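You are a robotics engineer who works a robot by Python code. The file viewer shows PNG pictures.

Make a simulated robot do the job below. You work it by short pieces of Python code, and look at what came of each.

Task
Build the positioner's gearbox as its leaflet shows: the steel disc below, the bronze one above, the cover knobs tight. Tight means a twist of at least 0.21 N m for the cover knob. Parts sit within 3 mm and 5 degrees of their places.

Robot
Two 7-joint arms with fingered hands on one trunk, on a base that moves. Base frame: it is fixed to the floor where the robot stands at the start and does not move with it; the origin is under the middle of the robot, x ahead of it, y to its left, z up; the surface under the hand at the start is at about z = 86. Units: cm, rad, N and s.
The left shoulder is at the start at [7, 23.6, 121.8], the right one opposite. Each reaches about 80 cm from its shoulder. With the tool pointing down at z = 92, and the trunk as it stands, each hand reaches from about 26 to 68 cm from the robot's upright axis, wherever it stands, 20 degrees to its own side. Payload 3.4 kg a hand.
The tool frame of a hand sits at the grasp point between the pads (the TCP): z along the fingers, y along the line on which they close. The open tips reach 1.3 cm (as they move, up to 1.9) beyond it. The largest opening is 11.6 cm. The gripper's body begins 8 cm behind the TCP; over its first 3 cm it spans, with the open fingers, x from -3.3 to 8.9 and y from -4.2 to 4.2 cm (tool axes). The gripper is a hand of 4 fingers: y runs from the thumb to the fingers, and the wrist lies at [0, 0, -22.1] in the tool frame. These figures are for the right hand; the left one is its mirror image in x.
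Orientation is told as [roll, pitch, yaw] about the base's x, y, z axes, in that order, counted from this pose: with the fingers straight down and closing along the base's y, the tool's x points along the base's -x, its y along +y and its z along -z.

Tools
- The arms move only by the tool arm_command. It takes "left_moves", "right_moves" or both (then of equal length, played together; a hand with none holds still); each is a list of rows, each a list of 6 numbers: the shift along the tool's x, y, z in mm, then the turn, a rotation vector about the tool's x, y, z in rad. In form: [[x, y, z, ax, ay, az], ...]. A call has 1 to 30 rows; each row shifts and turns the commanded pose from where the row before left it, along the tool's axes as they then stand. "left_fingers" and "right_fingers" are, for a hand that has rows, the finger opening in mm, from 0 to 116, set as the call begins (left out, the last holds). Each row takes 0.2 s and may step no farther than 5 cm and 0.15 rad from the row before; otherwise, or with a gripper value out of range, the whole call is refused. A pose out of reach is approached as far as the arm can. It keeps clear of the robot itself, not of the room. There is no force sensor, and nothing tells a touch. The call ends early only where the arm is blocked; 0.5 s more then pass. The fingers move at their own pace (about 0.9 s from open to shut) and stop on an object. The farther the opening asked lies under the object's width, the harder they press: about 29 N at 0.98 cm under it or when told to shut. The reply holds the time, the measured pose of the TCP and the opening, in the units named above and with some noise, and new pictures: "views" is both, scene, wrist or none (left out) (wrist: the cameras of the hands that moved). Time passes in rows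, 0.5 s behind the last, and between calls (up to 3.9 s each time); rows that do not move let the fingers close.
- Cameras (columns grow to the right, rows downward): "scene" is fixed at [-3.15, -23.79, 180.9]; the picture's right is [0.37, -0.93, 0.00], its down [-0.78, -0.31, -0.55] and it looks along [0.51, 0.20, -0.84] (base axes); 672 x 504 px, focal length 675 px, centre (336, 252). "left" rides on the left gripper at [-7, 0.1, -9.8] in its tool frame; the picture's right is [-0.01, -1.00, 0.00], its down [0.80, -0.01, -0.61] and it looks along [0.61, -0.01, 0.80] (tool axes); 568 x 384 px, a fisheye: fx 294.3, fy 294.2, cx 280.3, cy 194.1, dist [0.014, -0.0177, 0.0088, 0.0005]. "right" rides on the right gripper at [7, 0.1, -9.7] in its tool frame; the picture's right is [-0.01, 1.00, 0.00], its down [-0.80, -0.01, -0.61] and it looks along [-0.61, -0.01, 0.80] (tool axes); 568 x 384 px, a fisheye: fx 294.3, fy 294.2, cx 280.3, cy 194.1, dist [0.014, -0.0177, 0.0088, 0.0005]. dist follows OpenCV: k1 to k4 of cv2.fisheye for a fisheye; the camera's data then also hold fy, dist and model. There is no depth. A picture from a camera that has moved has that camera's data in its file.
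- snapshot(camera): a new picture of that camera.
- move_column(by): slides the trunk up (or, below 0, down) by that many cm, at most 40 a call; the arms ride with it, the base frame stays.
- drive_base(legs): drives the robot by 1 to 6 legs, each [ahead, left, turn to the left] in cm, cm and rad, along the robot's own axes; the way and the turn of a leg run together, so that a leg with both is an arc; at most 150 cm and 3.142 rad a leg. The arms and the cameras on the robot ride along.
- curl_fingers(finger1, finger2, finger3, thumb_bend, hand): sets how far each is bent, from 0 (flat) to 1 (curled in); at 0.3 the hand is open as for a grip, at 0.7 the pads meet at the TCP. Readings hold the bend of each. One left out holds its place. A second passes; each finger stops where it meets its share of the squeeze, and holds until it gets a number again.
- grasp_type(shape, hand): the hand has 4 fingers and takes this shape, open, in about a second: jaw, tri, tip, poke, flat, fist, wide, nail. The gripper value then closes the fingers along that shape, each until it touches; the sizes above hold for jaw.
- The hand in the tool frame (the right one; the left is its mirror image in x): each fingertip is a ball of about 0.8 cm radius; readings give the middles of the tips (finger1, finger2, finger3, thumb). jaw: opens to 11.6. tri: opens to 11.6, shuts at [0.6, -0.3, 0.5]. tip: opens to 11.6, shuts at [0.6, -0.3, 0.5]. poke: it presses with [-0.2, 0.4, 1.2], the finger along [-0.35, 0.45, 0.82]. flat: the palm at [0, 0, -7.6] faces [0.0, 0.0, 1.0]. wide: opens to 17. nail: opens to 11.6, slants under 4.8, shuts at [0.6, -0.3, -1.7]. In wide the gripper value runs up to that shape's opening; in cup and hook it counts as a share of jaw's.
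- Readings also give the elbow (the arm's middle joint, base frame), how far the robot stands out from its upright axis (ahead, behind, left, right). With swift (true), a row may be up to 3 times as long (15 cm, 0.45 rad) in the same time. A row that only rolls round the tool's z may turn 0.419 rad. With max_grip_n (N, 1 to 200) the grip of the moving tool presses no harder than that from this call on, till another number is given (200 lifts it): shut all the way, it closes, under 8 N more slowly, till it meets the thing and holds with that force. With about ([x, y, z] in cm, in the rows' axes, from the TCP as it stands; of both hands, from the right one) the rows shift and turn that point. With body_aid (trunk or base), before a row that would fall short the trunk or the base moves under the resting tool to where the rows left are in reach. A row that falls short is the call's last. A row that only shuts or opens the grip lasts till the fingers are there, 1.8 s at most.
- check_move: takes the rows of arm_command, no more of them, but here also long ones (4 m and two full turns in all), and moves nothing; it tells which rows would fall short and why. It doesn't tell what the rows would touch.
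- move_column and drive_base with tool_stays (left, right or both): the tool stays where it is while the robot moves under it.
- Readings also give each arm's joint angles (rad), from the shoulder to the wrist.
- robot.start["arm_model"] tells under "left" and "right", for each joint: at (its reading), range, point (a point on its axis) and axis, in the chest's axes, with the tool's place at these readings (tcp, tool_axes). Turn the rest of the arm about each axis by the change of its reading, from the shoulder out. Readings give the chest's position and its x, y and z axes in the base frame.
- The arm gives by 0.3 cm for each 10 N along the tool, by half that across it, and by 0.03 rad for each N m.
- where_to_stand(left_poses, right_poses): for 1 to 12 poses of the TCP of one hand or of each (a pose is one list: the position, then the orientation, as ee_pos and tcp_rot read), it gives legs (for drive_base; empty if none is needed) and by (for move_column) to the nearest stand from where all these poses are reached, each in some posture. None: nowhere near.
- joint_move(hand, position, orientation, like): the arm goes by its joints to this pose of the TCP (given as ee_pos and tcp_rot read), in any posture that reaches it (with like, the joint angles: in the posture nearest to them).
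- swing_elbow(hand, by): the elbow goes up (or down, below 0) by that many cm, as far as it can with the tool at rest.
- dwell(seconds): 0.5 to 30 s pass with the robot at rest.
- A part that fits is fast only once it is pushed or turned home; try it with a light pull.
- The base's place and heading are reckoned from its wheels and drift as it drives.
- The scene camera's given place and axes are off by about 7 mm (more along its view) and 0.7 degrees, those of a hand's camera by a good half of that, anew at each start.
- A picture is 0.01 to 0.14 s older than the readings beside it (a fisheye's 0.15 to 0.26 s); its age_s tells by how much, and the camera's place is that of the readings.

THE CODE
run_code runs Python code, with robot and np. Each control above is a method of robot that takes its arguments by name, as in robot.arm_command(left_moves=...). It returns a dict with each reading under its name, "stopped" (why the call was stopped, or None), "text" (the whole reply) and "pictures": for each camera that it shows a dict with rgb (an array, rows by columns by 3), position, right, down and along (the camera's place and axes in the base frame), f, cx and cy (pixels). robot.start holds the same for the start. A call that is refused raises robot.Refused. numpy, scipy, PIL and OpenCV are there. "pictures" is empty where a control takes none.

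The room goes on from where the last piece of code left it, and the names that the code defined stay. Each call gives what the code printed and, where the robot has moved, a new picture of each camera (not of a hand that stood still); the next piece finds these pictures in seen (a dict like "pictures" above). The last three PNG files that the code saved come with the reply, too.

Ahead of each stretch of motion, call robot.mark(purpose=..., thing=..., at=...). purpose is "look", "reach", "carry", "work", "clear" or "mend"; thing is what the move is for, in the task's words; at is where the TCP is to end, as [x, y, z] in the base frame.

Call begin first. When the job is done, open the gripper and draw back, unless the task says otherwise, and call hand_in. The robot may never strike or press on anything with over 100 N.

Request:
begin()

```text
The code runs in /workdir/runs/start0.
clock: 0.0
left_ee_pos: [56.62, 17.41, 119.86]
left_tcp_rot: [0.001, 0.002, -0.001]
left_grip_width: 11.59
left_shape: jaw
left_bend: [0.3, 0.3, 0.3, 0.3]
left_fingertips: [[-1.93, 6.6, 0.5], [1.91, 6.62, 0.51], [1.83, -6.54, 0.48], [-1.89, -6.66, 0.48]]
left_joint angles: [1.826, 0.384, -1.29, 0.981, -1.58, 2.012, -0.942]
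left_elbow: [32.55, 31.4, 128.95]
right_ee_pos: [40.54, -28.37, 118.49]
right_tcp_rot: [0.0, 0.0, 0.001]
right_grip_width: 11.6
right_shape: jaw
right_bend: [0.3, 0.3, 0.3, 0.3]
right_fingertips: [[1.89, 6.54, 0.53], [-1.91, 6.6, 0.47], [-1.86, -6.62, 0.54], [1.97, -6.59, 0.51]]
right_joint angles: [-0.291, 2.229, 0.623, 1.894, 2.241, -1.583, -0.941]
right_elbow: [14.47, -44.14, 138.53]
trunk travel left (down, up): [-72.5, 21.5]
robot x, y, heading: [0.11, -0.24, 0.003]
stands out: [66.2, 26.3, 38.5, 52.1]
chest position: [0.26, -0.12, 121.83]
chest axes: [[1.0, 0.0, -0.0028], [0.0, 1.0, 0.0006], [0.0028, -0.0006, 1.0]]
at 0 s; pictures: scene, right, left
```

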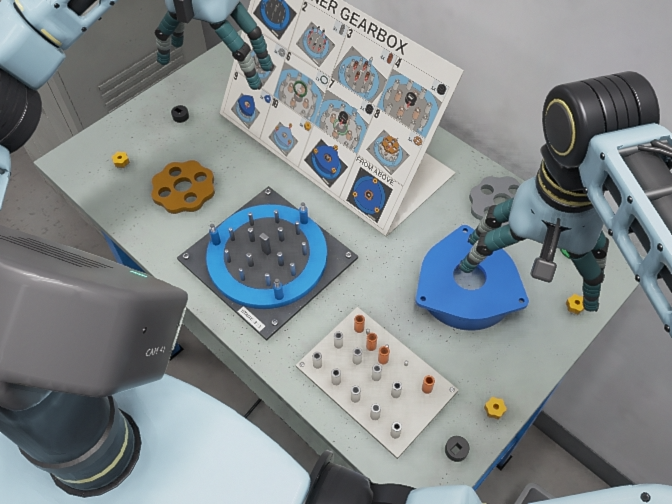

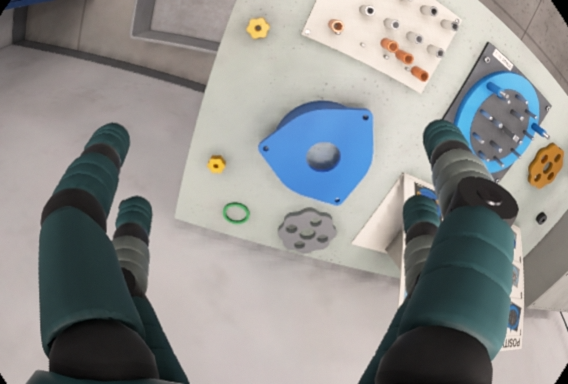

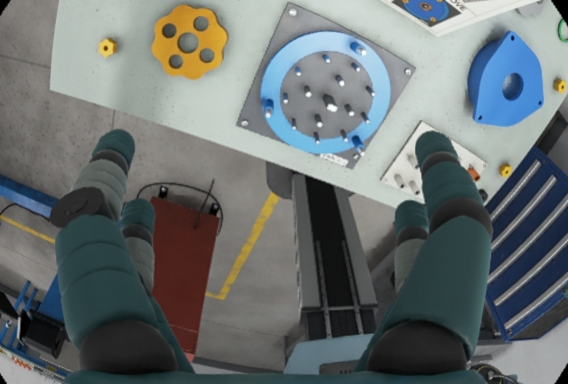

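```python
from PIL import Image
import cv2, json
print(robot.start.keys())
for k,v in robot.start['pictures'].items():
    print(k,{a:(b if a!='rgb' else b.shape) for a,b in v.items()})
print(robot.start['arm_model'])
def crop(img,box,s,name):
    im=Image.fromarray(np.asarray(img)).crop(box)
    im=im.resize((int(im.width*s),int(im.height*s)),Image.LANCZOS); im.save(name)
sc=robot.start['pictures']['scene']['rgb']
crop(sc,(210,0,470,240),5,'a.png')
crop(sc,(160,170,380,350),6,'b.png')
crop(sc,(280,280,540,480),5,'c.png')
import os; print(os.listdir('.'))
```

```text
dict_keys(['stopped', 'text', 'clock', 'left_ee_pos', 'left_tcp_rot', 'left_grip_width', 'left_shape', 'left_bend', 'left_fingertips', 'left_joint angles', 'left_elbow', 'right_ee_pos', 'right_tcp_rot', 'right_grip_width', 'right_shape', 'right_bend', 'right_fingertips', 'right_joint angles', 'right_elbow', 'trunk travel left (down, up)', 'robot x, y, heading', 'stands out', 'chest position', 'chest axes', 'pictures', 'arm_model'])
scene {'position': array([ -3.15, -23.79, 180.9 ]), 'right': array([ 0.3687, -0.9296,  0.    ]), 'down': array([-0.7769, -0.3081, -0.5491]), 'along': array([ 0.5104,  0.2024, -0.8358]), 'f': 675.1, 'cx': 336.0, 'cy': 252.0, 'age_s': 0.081, 'rgb': (504, 672, 3)}
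right {'position': array([ 33.57, -28.13, 128.07]), 'right': array([0.0073, 1.    , 0.0012]), 'down': array([ 0.7949, -0.0065,  0.6067]), 'along': array([ 0.6067, -0.0035, -0.7949]), 'f': 294.3, 'cx': 280.3, 'cy': 194.1, 'fy': 294.2, 'dist': array([ 0.014 , -0.0177,  0.0088,  0.0005]), 'model': 'fisheye', 'age_s': 0.233, 'rgb': (384, 568, 3)}
left {'position': array([ 63.68,  17.72, 129.68]), 'right': array([ 0.0076, -1.    , -0.0017]), 'down': array([-0.7941, -0.0071,  0.6077]), 'along': array([-0.6078, -0.0032, -0.7942]), 'f': 294.3, 'cx': 280.3, 'cy': 194.1, 'fy': 294.2, 'dist': array([ 0.014 , -0.0177,  0.0088,  0.0005]), 'model': 'fisheye', 'age_s': 0.185, 'rgb': (384, 568, 3)}
{'left': {'at': [1.82492, 0.38415, -1.2891, 0.98018, -1.57917, 2.01219, -0.943], 'range': [[-1.15192, 2.96706], [-0.40143, 2.56563], [-2.56563, 2.56563], [0.03491, 2.51327], [-2.86234, 2.86234], [-2.00713, 2.00713], [-3.00197, 3.00197]], 'point': [[6.66, 16.99, 0.02], [6.66, 23.68, 0.01], [14.01, 26.75, 1.95], [31.98, 31.38, 7.49], [40.76, 28.54, 11.65], [55.82, 17.59, 20.54], [55.85, 17.59, 15.04]], 'axis': [[0.0, -1.0, 0.0006], [-0.2541, 0.0006, 0.9672], [-0.8967, -0.375, -0.2353], [0.3448, -0.2582, -0.9024], [-0.7299, 0.5307, -0.4308], [0.5872, 0.8094, 0.0021], [-0.0045, 0.0007, 1.0]], 'slides': [False, False, False, False, False, False, False], 'tcp': [55.92, 17.57, -1.6], 'tool_axes': [[-1.0, -0.0001, -0.0045], [-0.0001, 1.0, -0.0007], [0.0045, -0.0007, -1.0]]}, 'right': {'at': [-0.29077, 2.22826, 0.62291, 1.89333, 2.2403, -1.58249, -0.94038], 'range': [[-1.15192, 2.96706], [-0.40143, 2.56563], [-2.56563, 2.56563], [0.03491, 2.51327], [-2.86234, 2.86234], [-2.00713, 2.00713], [-3.00197, 3.00197]], 'point': [[6.66, -16.85, 0.04], [6.66, -23.54, 0.04], [8.08, -30.03, 4.85], [14.01, -44.16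, 16.69], [23.16, -40.26, 18.62], [39.83, -28.11, 18.94], [39.86, -28.11, 13.44]], 'axis': [[0.0, -1.0, 0.0006], [-0.9588, 0.0002, 0.2839], [0.1735, -0.7912, 0.5864], [-0.3769, 0.4967, 0.7818], [0.8079, 0.5891, 0.0152], [0.5891, -0.8081, 0.0036], [0.005, -0.0008, -1.0]], 'slides': [False, False, False, False, False, False, False], 'tcp': [39.94, -28.12, -3.21], 'tool_axes': [[-1.0, 0.0004, -0.005], [0.0004, 1.0, -0.0008], [0.005, -0.0008, -1.0]]}}
['now.json', '.link', '.new', 'a.png', '.mark', 'c.png', '.shown', 'printed.txt', 'pics', 'b.png']
at 0 s; pictures: a.png, b.png, c.png
```

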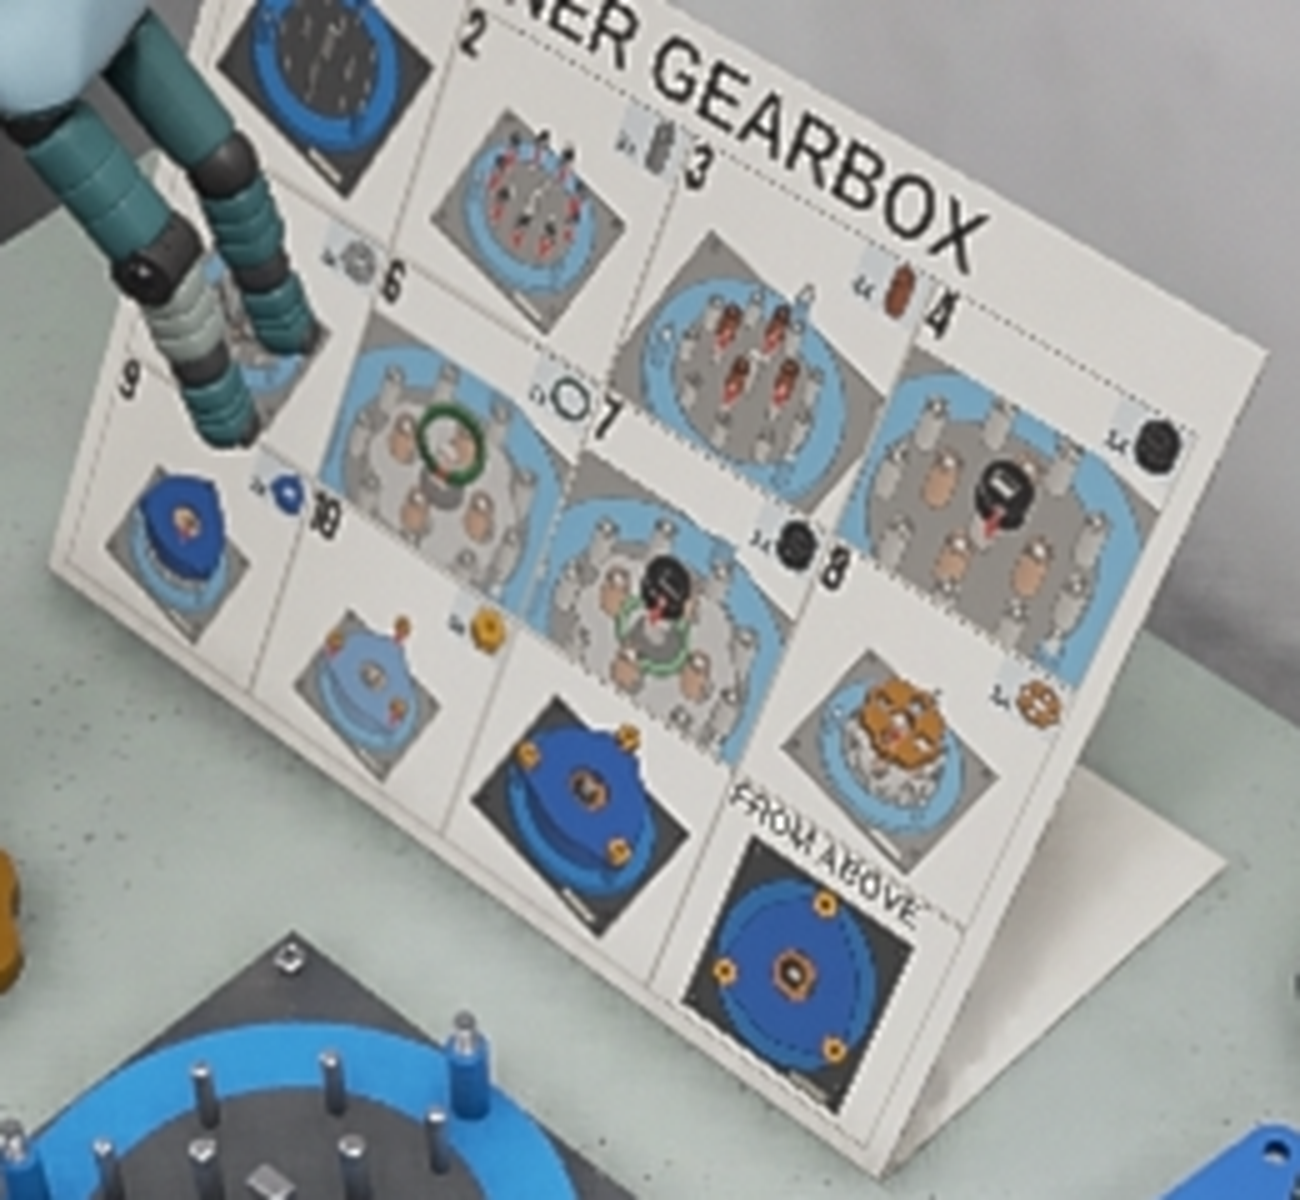

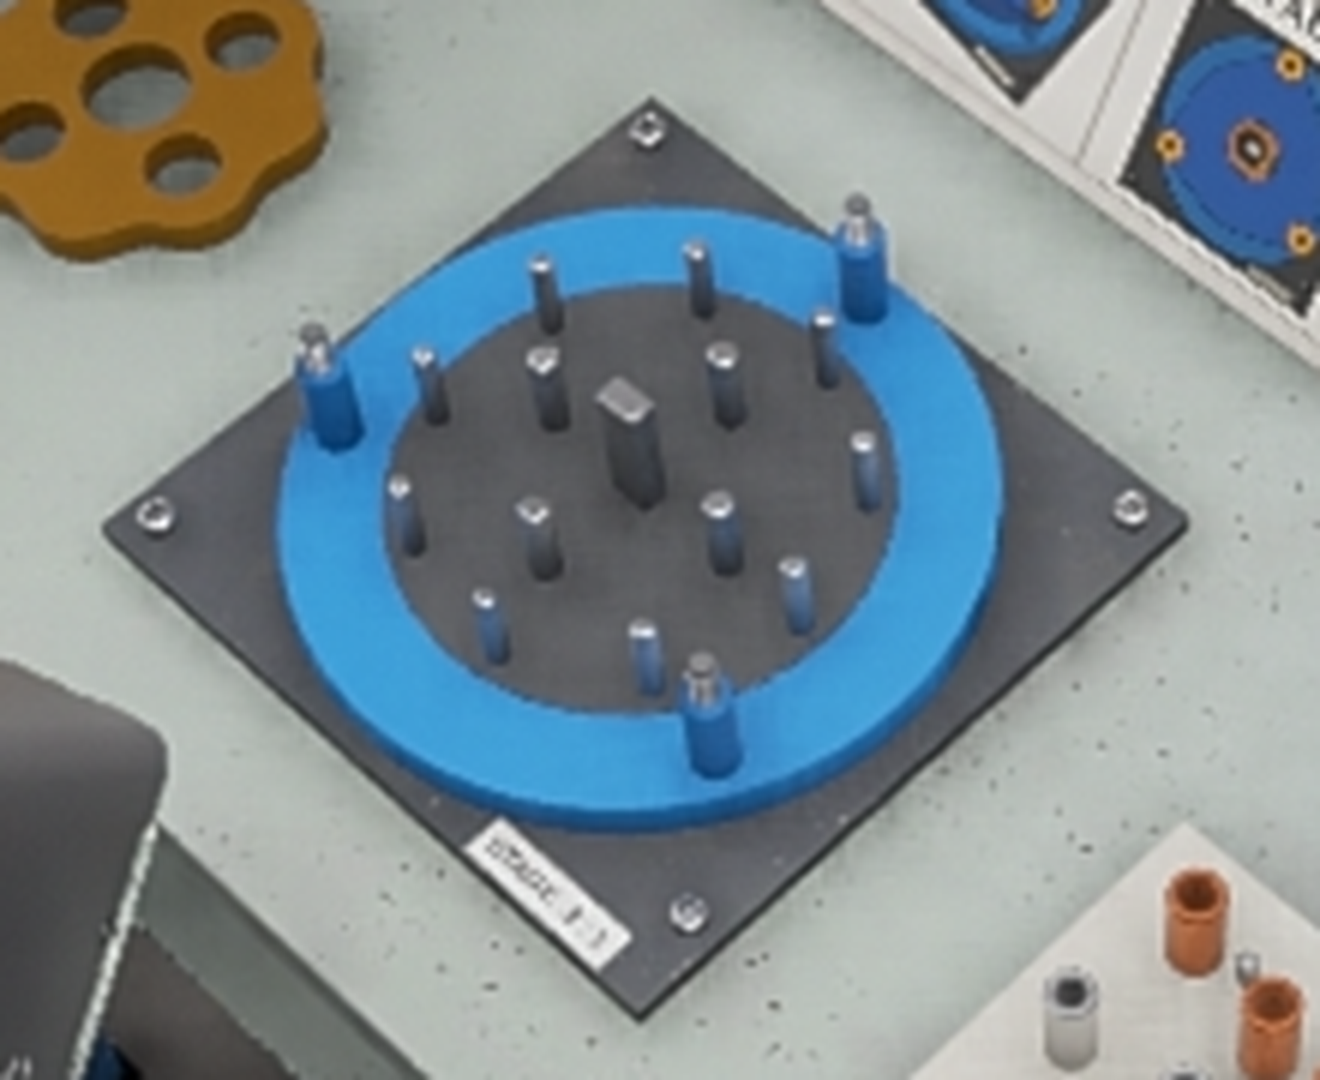

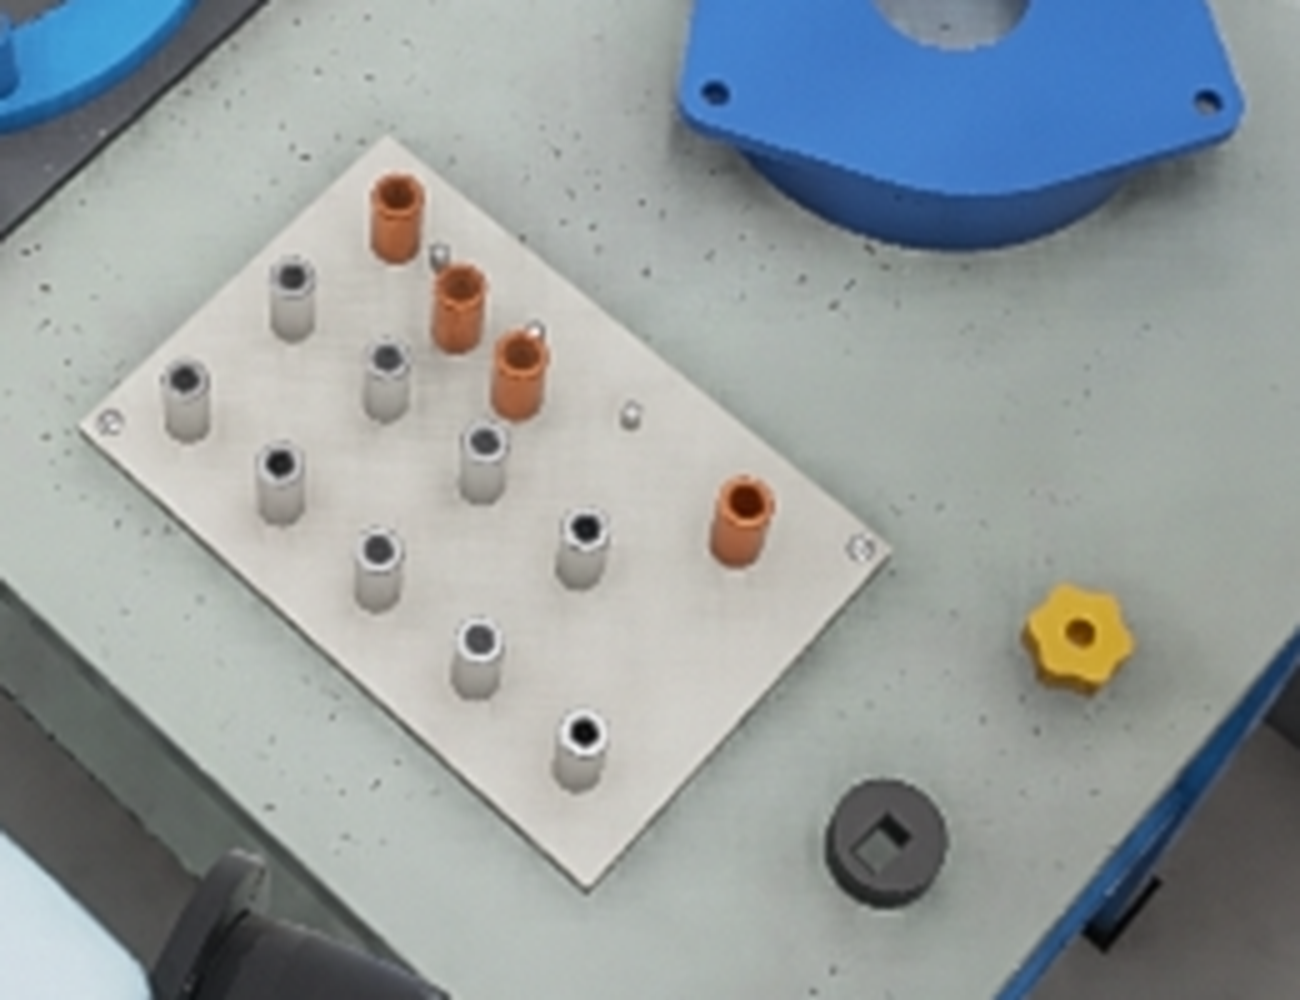

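```python
import time
print(open('now.json').read()[:500]); print(os.listdir('pics'))
t=time.time()
r=robot.snapshot(camera='scene'); print(time.time()-t, r.keys(), r['text'])
def avg(cam,n=8):
    L=[]
    for i in range(n):
        r=robot.snapshot(camera=cam); p=r['pictures'][cam]; L.append(p['rgb'].astype(np.float32))
    p=dict(p); p['rgbf']=np.mean(L,0); p['rgb']=np.clip(p['rgbf']+.5,0,255).astype(np.uint8); p['std']=np.std(L,0).mean()
    return p
S0=avg('scene',10); L0=avg('left',8); R0=avg('right',8)
print(time.time()-t,S0['std'],L0['std'],R0['std'])
print(robot.snapshot(camera='scene')['text'])
crop(S0['rgb'],(0,0,672,504),2,'a.png')
crop(L0['rgb'],(0,0,568,384),2.5,'b.png')
crop(R0['rgb'],(0,0,568,384),2.5,'c.png')
```

```text
{"scene": "pics/001_scene", "right": "pics/001_right", "left": "pics/001_left"}
['001_scene.png', '001_right.png', '000_scene.png', '000_left.json', '001_right.json', '000_left.png', '000_scene.json', '000_right.png', '001_left.png', '001_left.json', '001_scene.json', '000_right.json']
1.0420536994934082 dict_keys(['stopped', 'text', 'taken', 'pictures']) taken
15.875441551208496 0.7064668 3.4972758 3.158419
taken
at 0 s; pictures: a.png, b.png, c.png
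```

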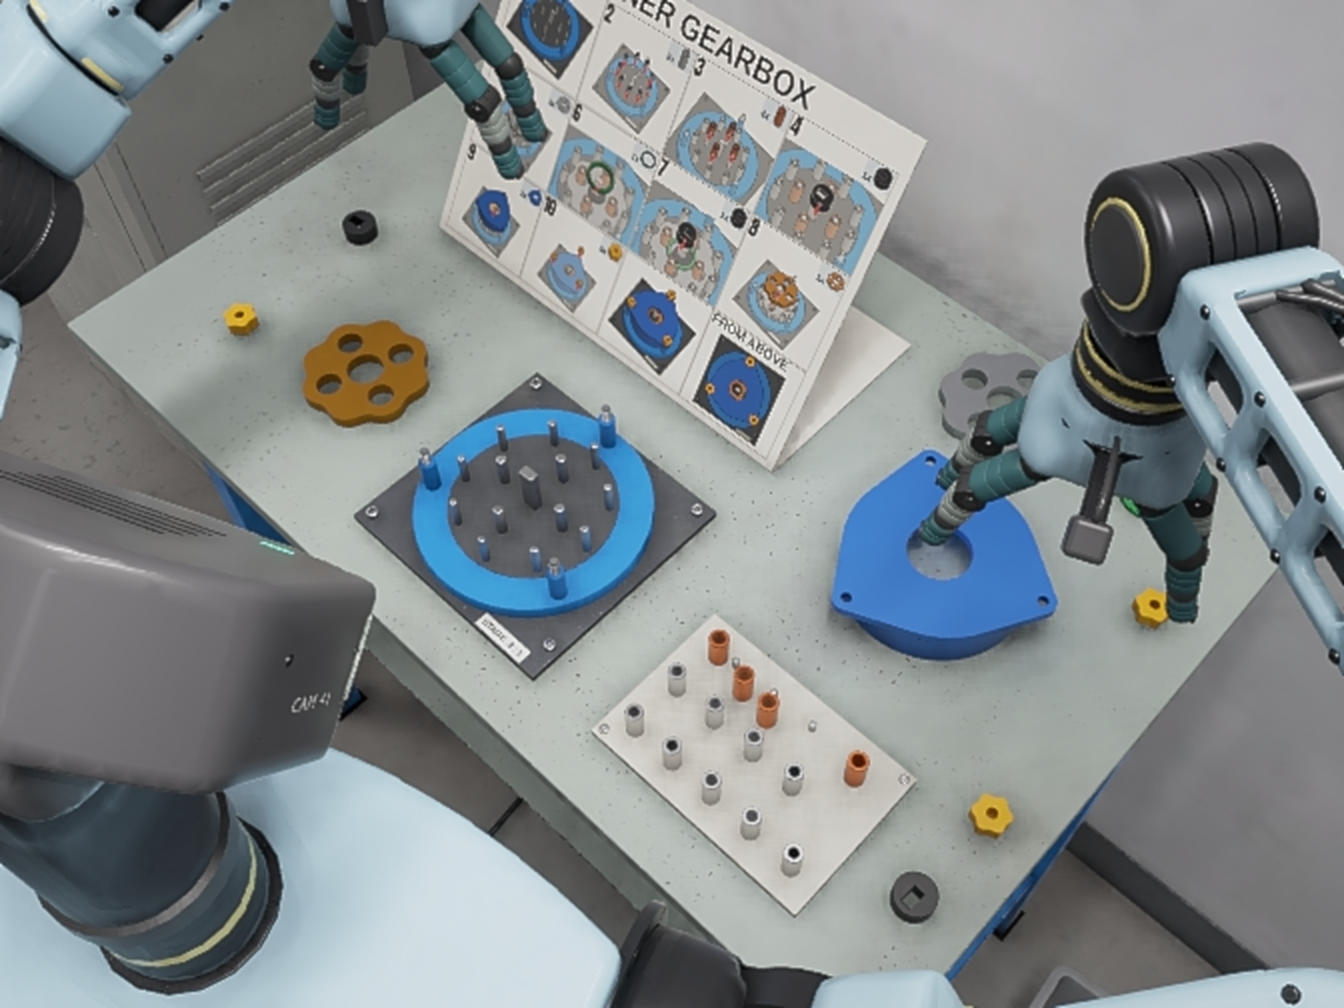

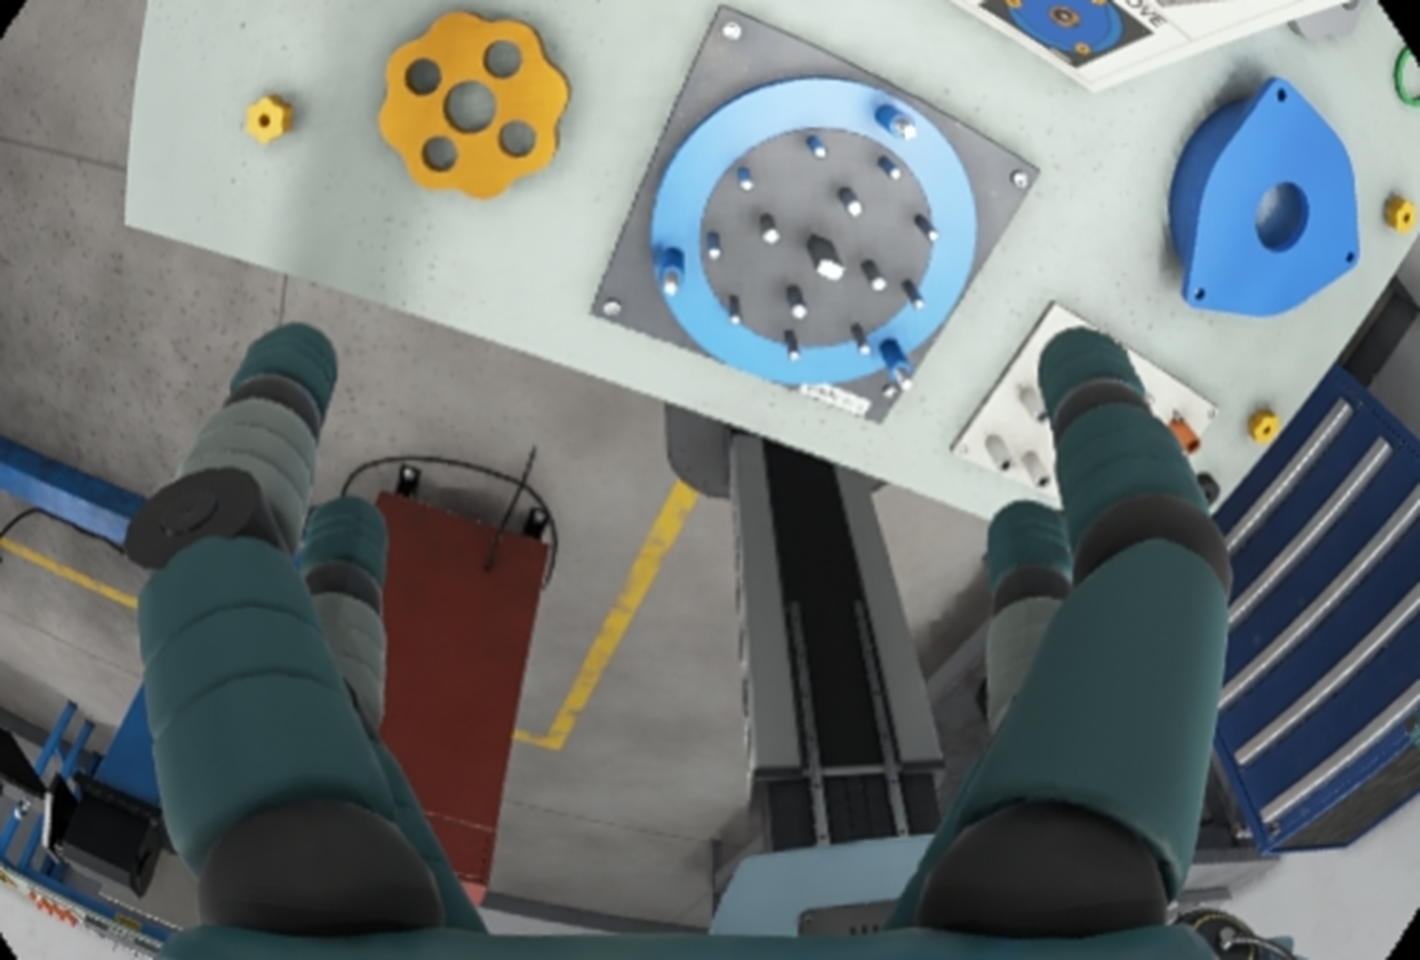

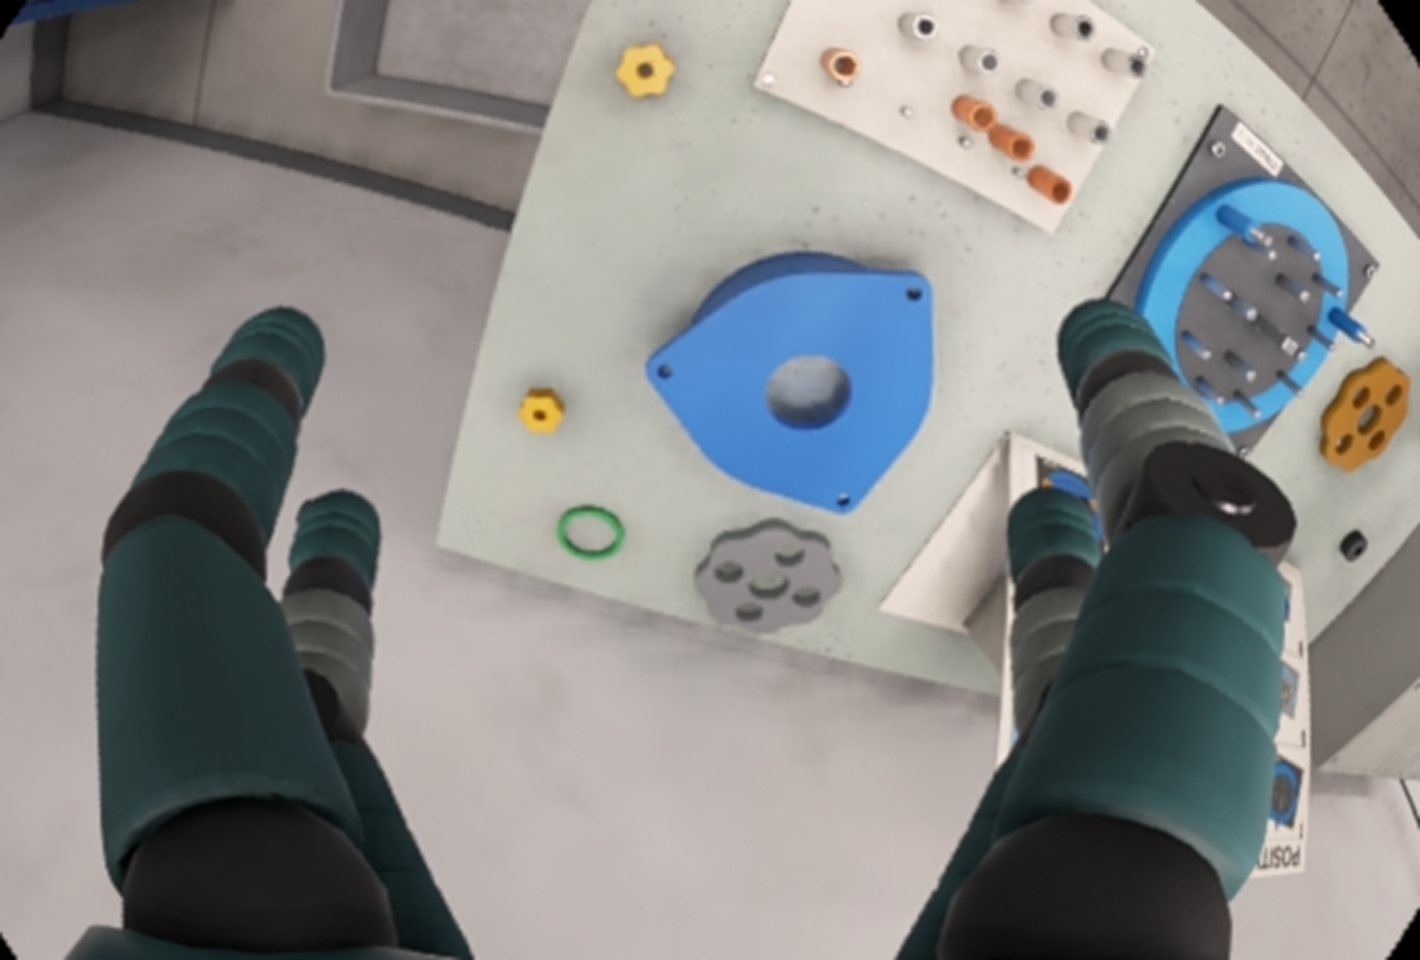

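```python
src = r'''
import numpy as np, cv2
from PIL import Image, ImageDraw
from scipy.spatial.transform import Rotation as Rot
from scipy.optimize import least_squares
def camR(p): return np.array([p['right'],p['down'],p['along']],float)
def proj(p,X):
    X=np.asarray(X,float); c=(X-np.asarray(p['position']))@camR(p).T
    if p.get('model')=='fisheye':
        r=np.hypot(c[...,0],c[...,1]); th=np.arctan2(r,c[...,2]); k=p['dist']
        td=th*(1+k[0]*th**2+k[1]*th**4+k[2]*th**6+k[3]*th**8); s=td/np.maximum(r,1e-9)
        return np.stack([p['f']*s*c[...,0]+p['cx'],p['fy']*s*c[...,1]+p['cy']],-1)
    return np.stack([p['f']*c[...,0]/c[...,2]+p['cx'],p['f']*c[...,1]/c[...,2]+p['cy']],-1)
def ray(p,uv):
    uv=np.asarray(uv,float); x=(uv[...,0]-p['cx'])/p['f']; y=(uv[...,1]-p['cy'])/p.get('fy',p['f'])
    if p.get('model')=='fisheye':
        td=np.hypot(x,y); th=td.copy(); k=p['dist']
        for i in range(12): th=td/(1+k[0]*th**2+k[1]*th**4+k[2]*th**6+k[3]*th**8)
        s=np.sin(th)/np.maximum(td,1e-9); c=np.stack([x*s,y*s,np.cos(th)],-1)
    else:
        c=np.stack([x,y,np.ones_like(x)],-1); c/=np.linalg.norm(c,axis=-1,keepdims=True)
    return c@camR(p)
def onz(p,uv,z):
    d=ray(p,uv); o=np.asarray(p['position']); t=(z-o[2])/d[...,2]; return o+d*t[...,None]
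def tri(obs):
    A=np.zeros((3,3)); b=np.zeros(3)
    for p,uv in obs:
        d=ray(p,uv); M=np.eye(3)-np.outer(d,d); A+=M; b+=M@np.asarray(p['position'])
    X=np.linalg.solve(A,b); return X,[np.round(proj(p,X)-uv,2) for p,uv in obs]
def remap(p,P):
    # pixel coords: edge convention (pixel i covers i..i+1)
    uv=(proj(p,P)-0.5).astype(np.float32); return cv2.remap(np.asarray(p['rgb']),uv[...,0],uv[...,1],cv2.INTER_CUBIC)
def ortho(p,c,half,z,s=40,grid=1.0):
    n=int(2*half*s); g=(np.arange(n)+.5)/s-half
    P=np.zeros((n,n,3)); P[...,0]=c[0]-g[:,None]; P[...,1]=c[1]-g[None,:]; P[...,2]=z
    im=Image.fromarray(remap(p,P)); d=ImageDraw.Draw(im)
    if grid:
        for v in np.arange(np.ceil((c[0]-half)/grid)*grid,c[0]+half,grid):
            r=(c[0]+half-v)*s; d.line([(0,r),(10,r)],fill=(255,0,0)); d.text((12,r-5),'%g'%round(v,2),fill=(255,0,0))
        for v in np.arange(np.ceil((c[1]-half)/grid)*grid,c[1]+half,grid):
            r=(c[1]+half-v)*s; d.line([(r,0),(r,10)],fill=(255,0,0)); d.text((r-8,12),'%g'%round(v,2),fill=(255,0,0))
    return im
def zoom(p,box,s,name=None,marks=None,tick=10,lines=None):
    img=p['rgb'] if isinstance(p,dict) else p
    im=Image.fromarray(np.asarray(img)).crop(box); im=im.resize((int(im.width*s),int(im.height*s)),Image.BICUBIC); d=ImageDraw.Draw(im)
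    if tick:
        for u in range(-(-box[0]//tick)*tick,box[2],tick):
            x=(u-box[0])*s; d.line([(x,0),(x,8)],fill=(255,0,0)); d.text((x+2,8),str(u),fill=(255,0,0))
        for v in range(-(-box[1]//tick)*tick,box[3],tick):
            y=(v-box[1])*s; d.line([(0,y),(8,y)],fill=(255,0,0)); d.text((10,y-5),str(v),fill=(255,0,0))
    if marks is not None:
        for m in np.asarray(marks).reshape(-1,2):
            x,y=(m[0]-box[0])*s,(m[1]-box[1])*s; d.line([(x-5,y),(x+5,y)],fill=(255,0,255)); d.line([(x,y-5),(x,y+5)],fill=(255,0,255))
    if lines is not None:
        for L in lines:
            q=(np.asarray(L)-[box[0],box[1]])*s; d.line([tuple(a) for a in q],fill=(255,0,0),width=1)
    if name: im.save(name)
    return im
def circ(c,r,z=None,n=48):
    a=np.linspace(0,2*np.pi,n+1); return np.stack([c[0]+r*np.cos(a),c[1]+r*np.sin(a),np.full(n+1,c[2] if z is None else z)],-1)
'''
open('geo.py','w').write(src); exec(src)
# leaflet corners (scene px)
zoom(S0,(210,0,470,240),5,'a.png',tick=20)
srcp=np.float32([[220,114],[386,235.5],[463.5,70],[263,-38]])
H=cv2.getPerspectiveTransform(np.float32([[50,1050],[1450,1050],[1450,50],[50,50]]),srcp-0.5)
im=cv2.warpPerspective(S0['rgb'],H,(1500,1100),flags=cv2.INTER_LANCZOS4|cv2.WARP_INVERSE_MAP)
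Image.fromarray(im).save('b.png')
ortho(S0,(50,0),52,86,13,5).save('c.png')
```

```text
at 0 s; pictures: a.png, b.png, c.png
```

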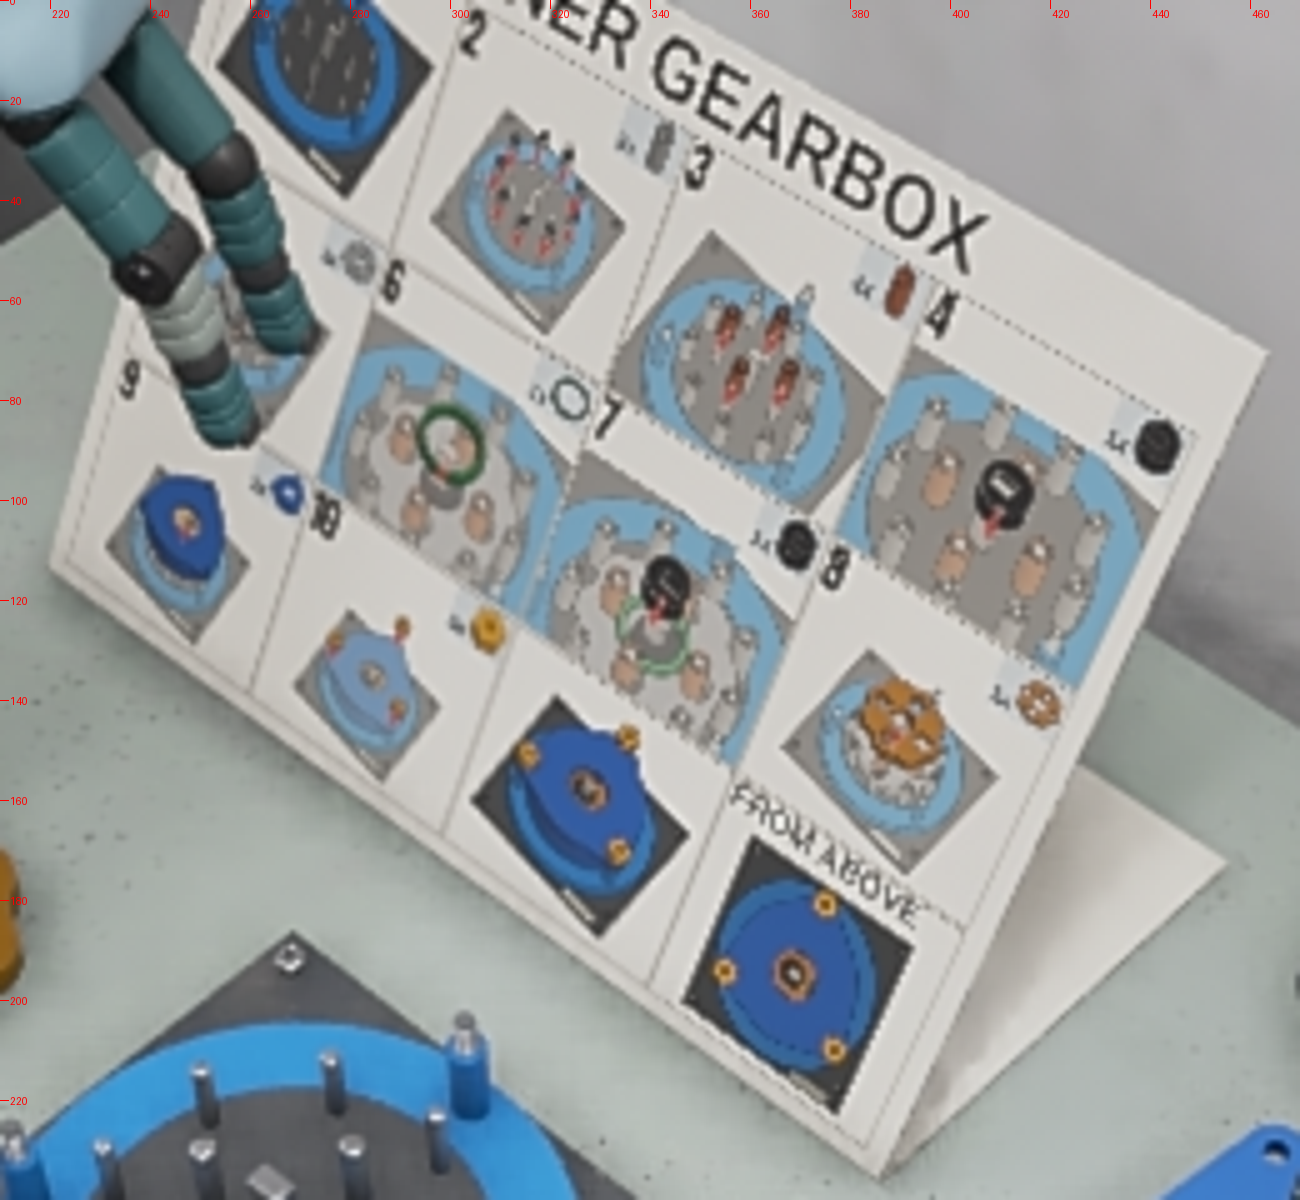

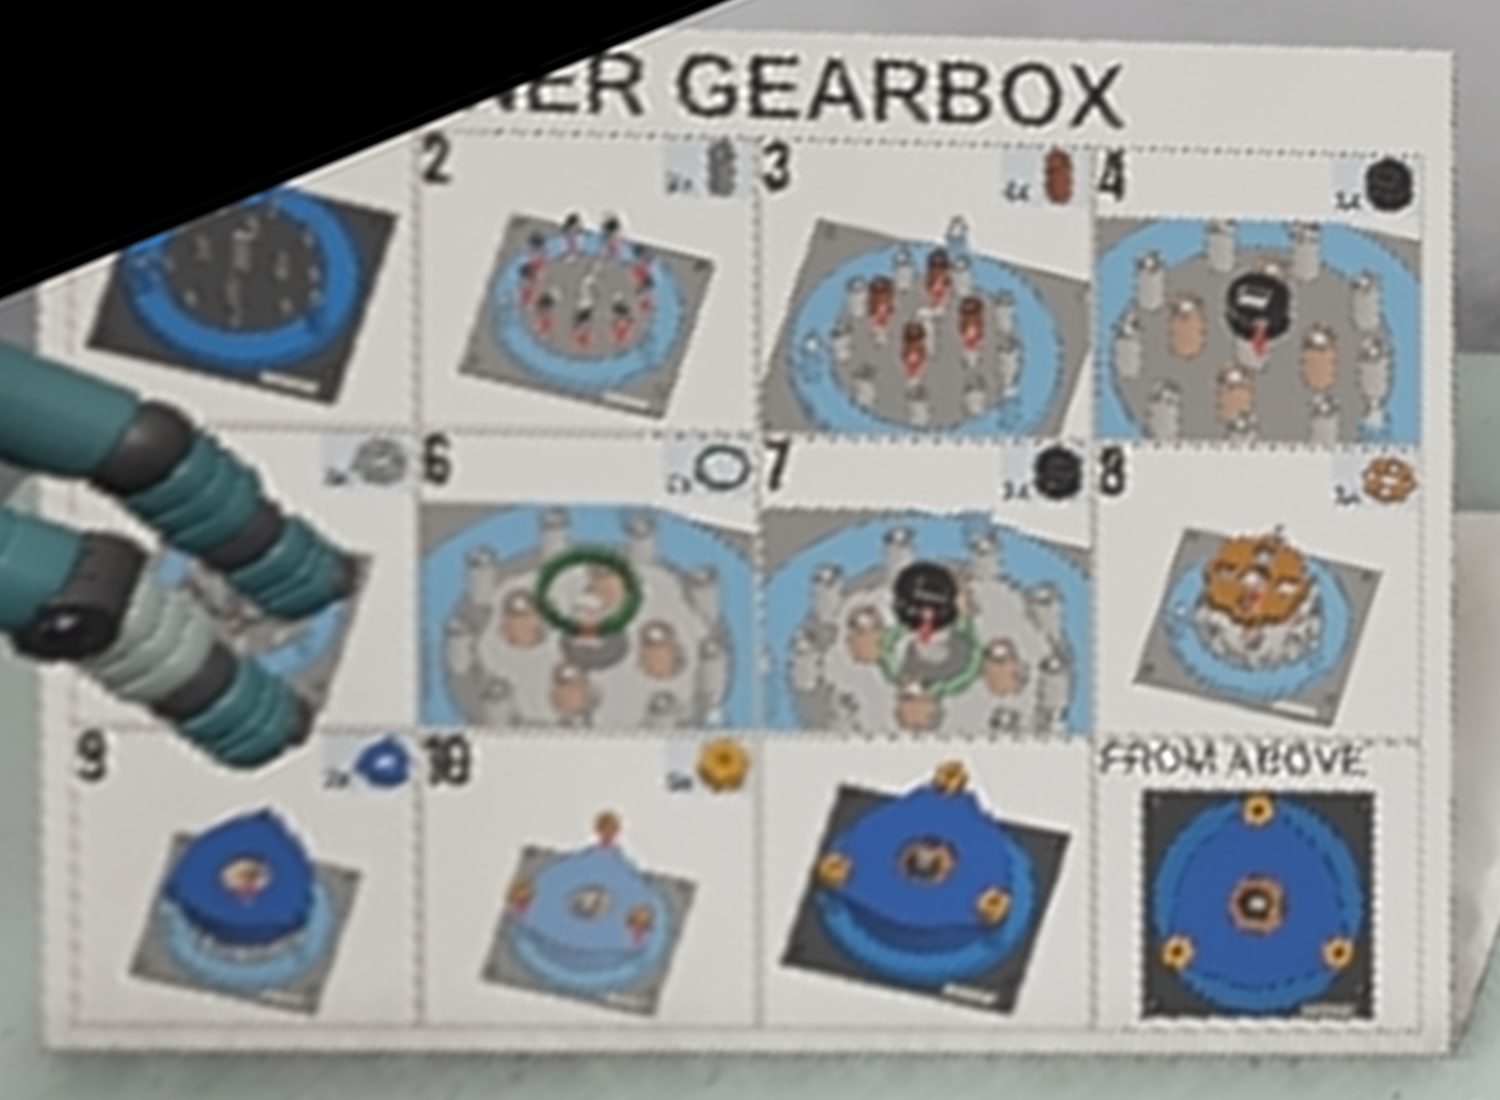

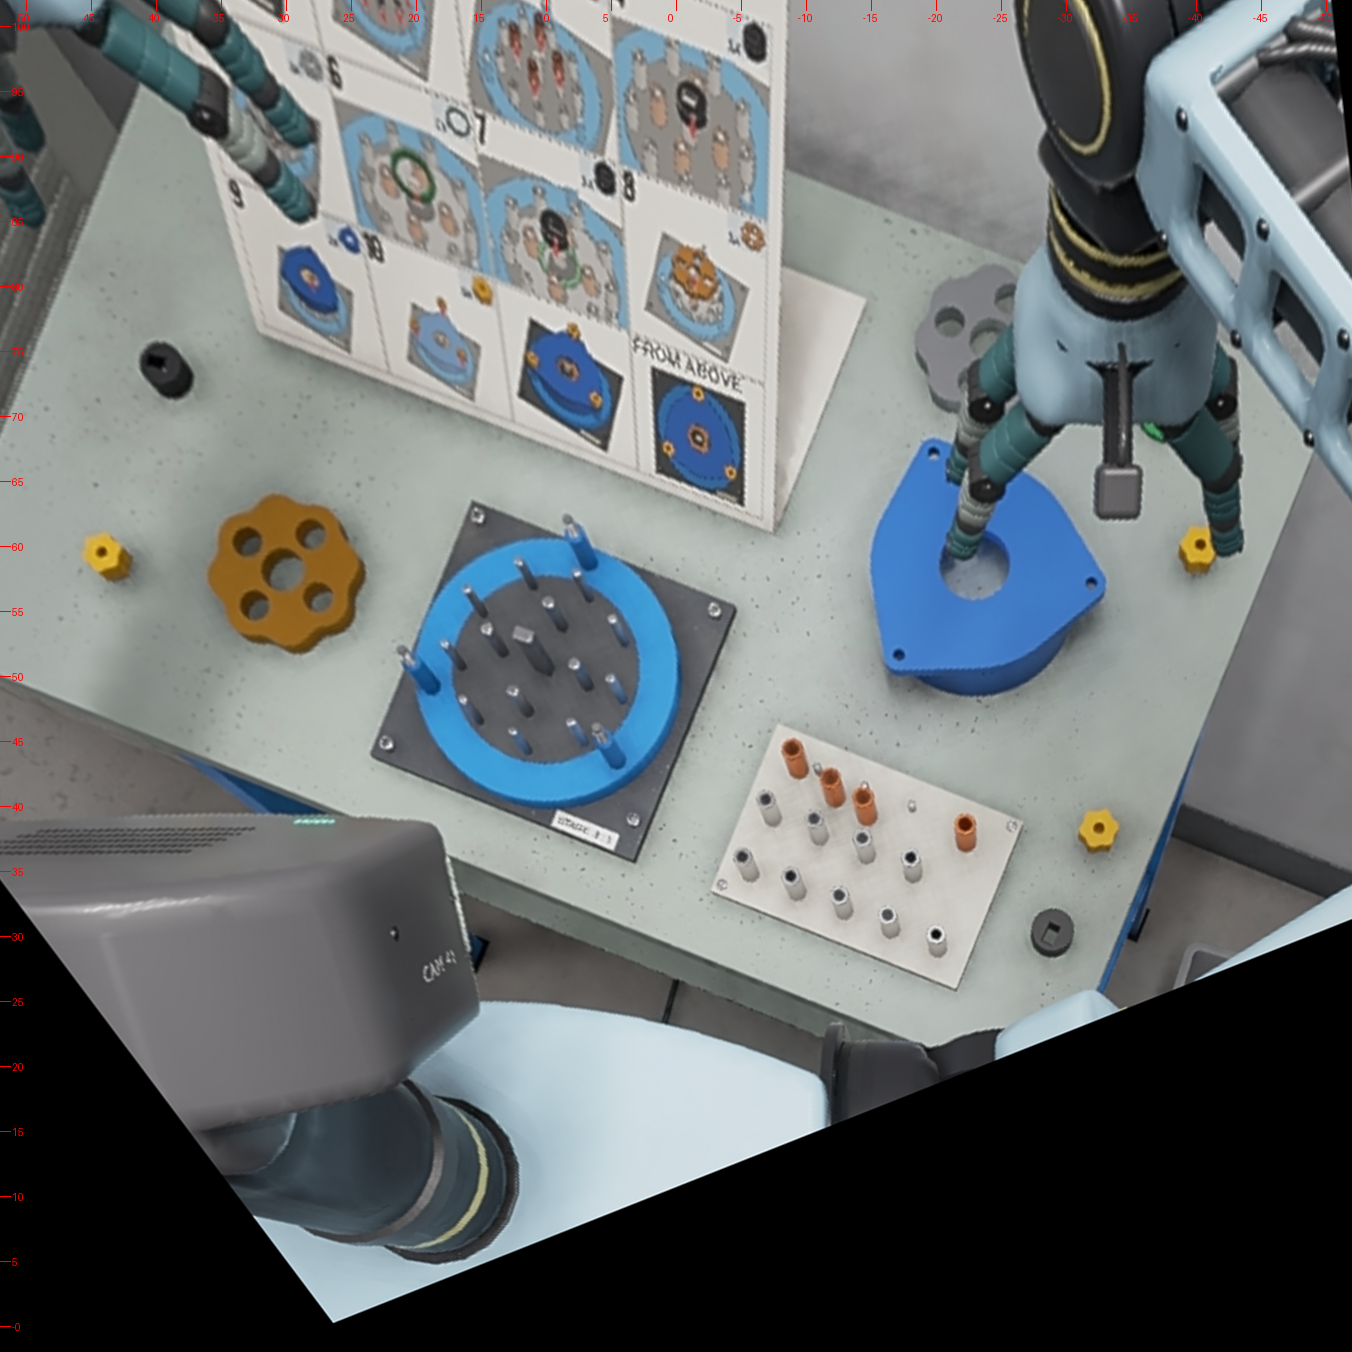

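```python
zoom(S0,(170,180,366,345),7,'a.png')
zoom(L0,(230,0,422,176),7,'b.png')
zoom(R0,(430,35,568,195),8,'c.png')
```

```text
at 0 s; pictures: a.png, b.png, c.png
```

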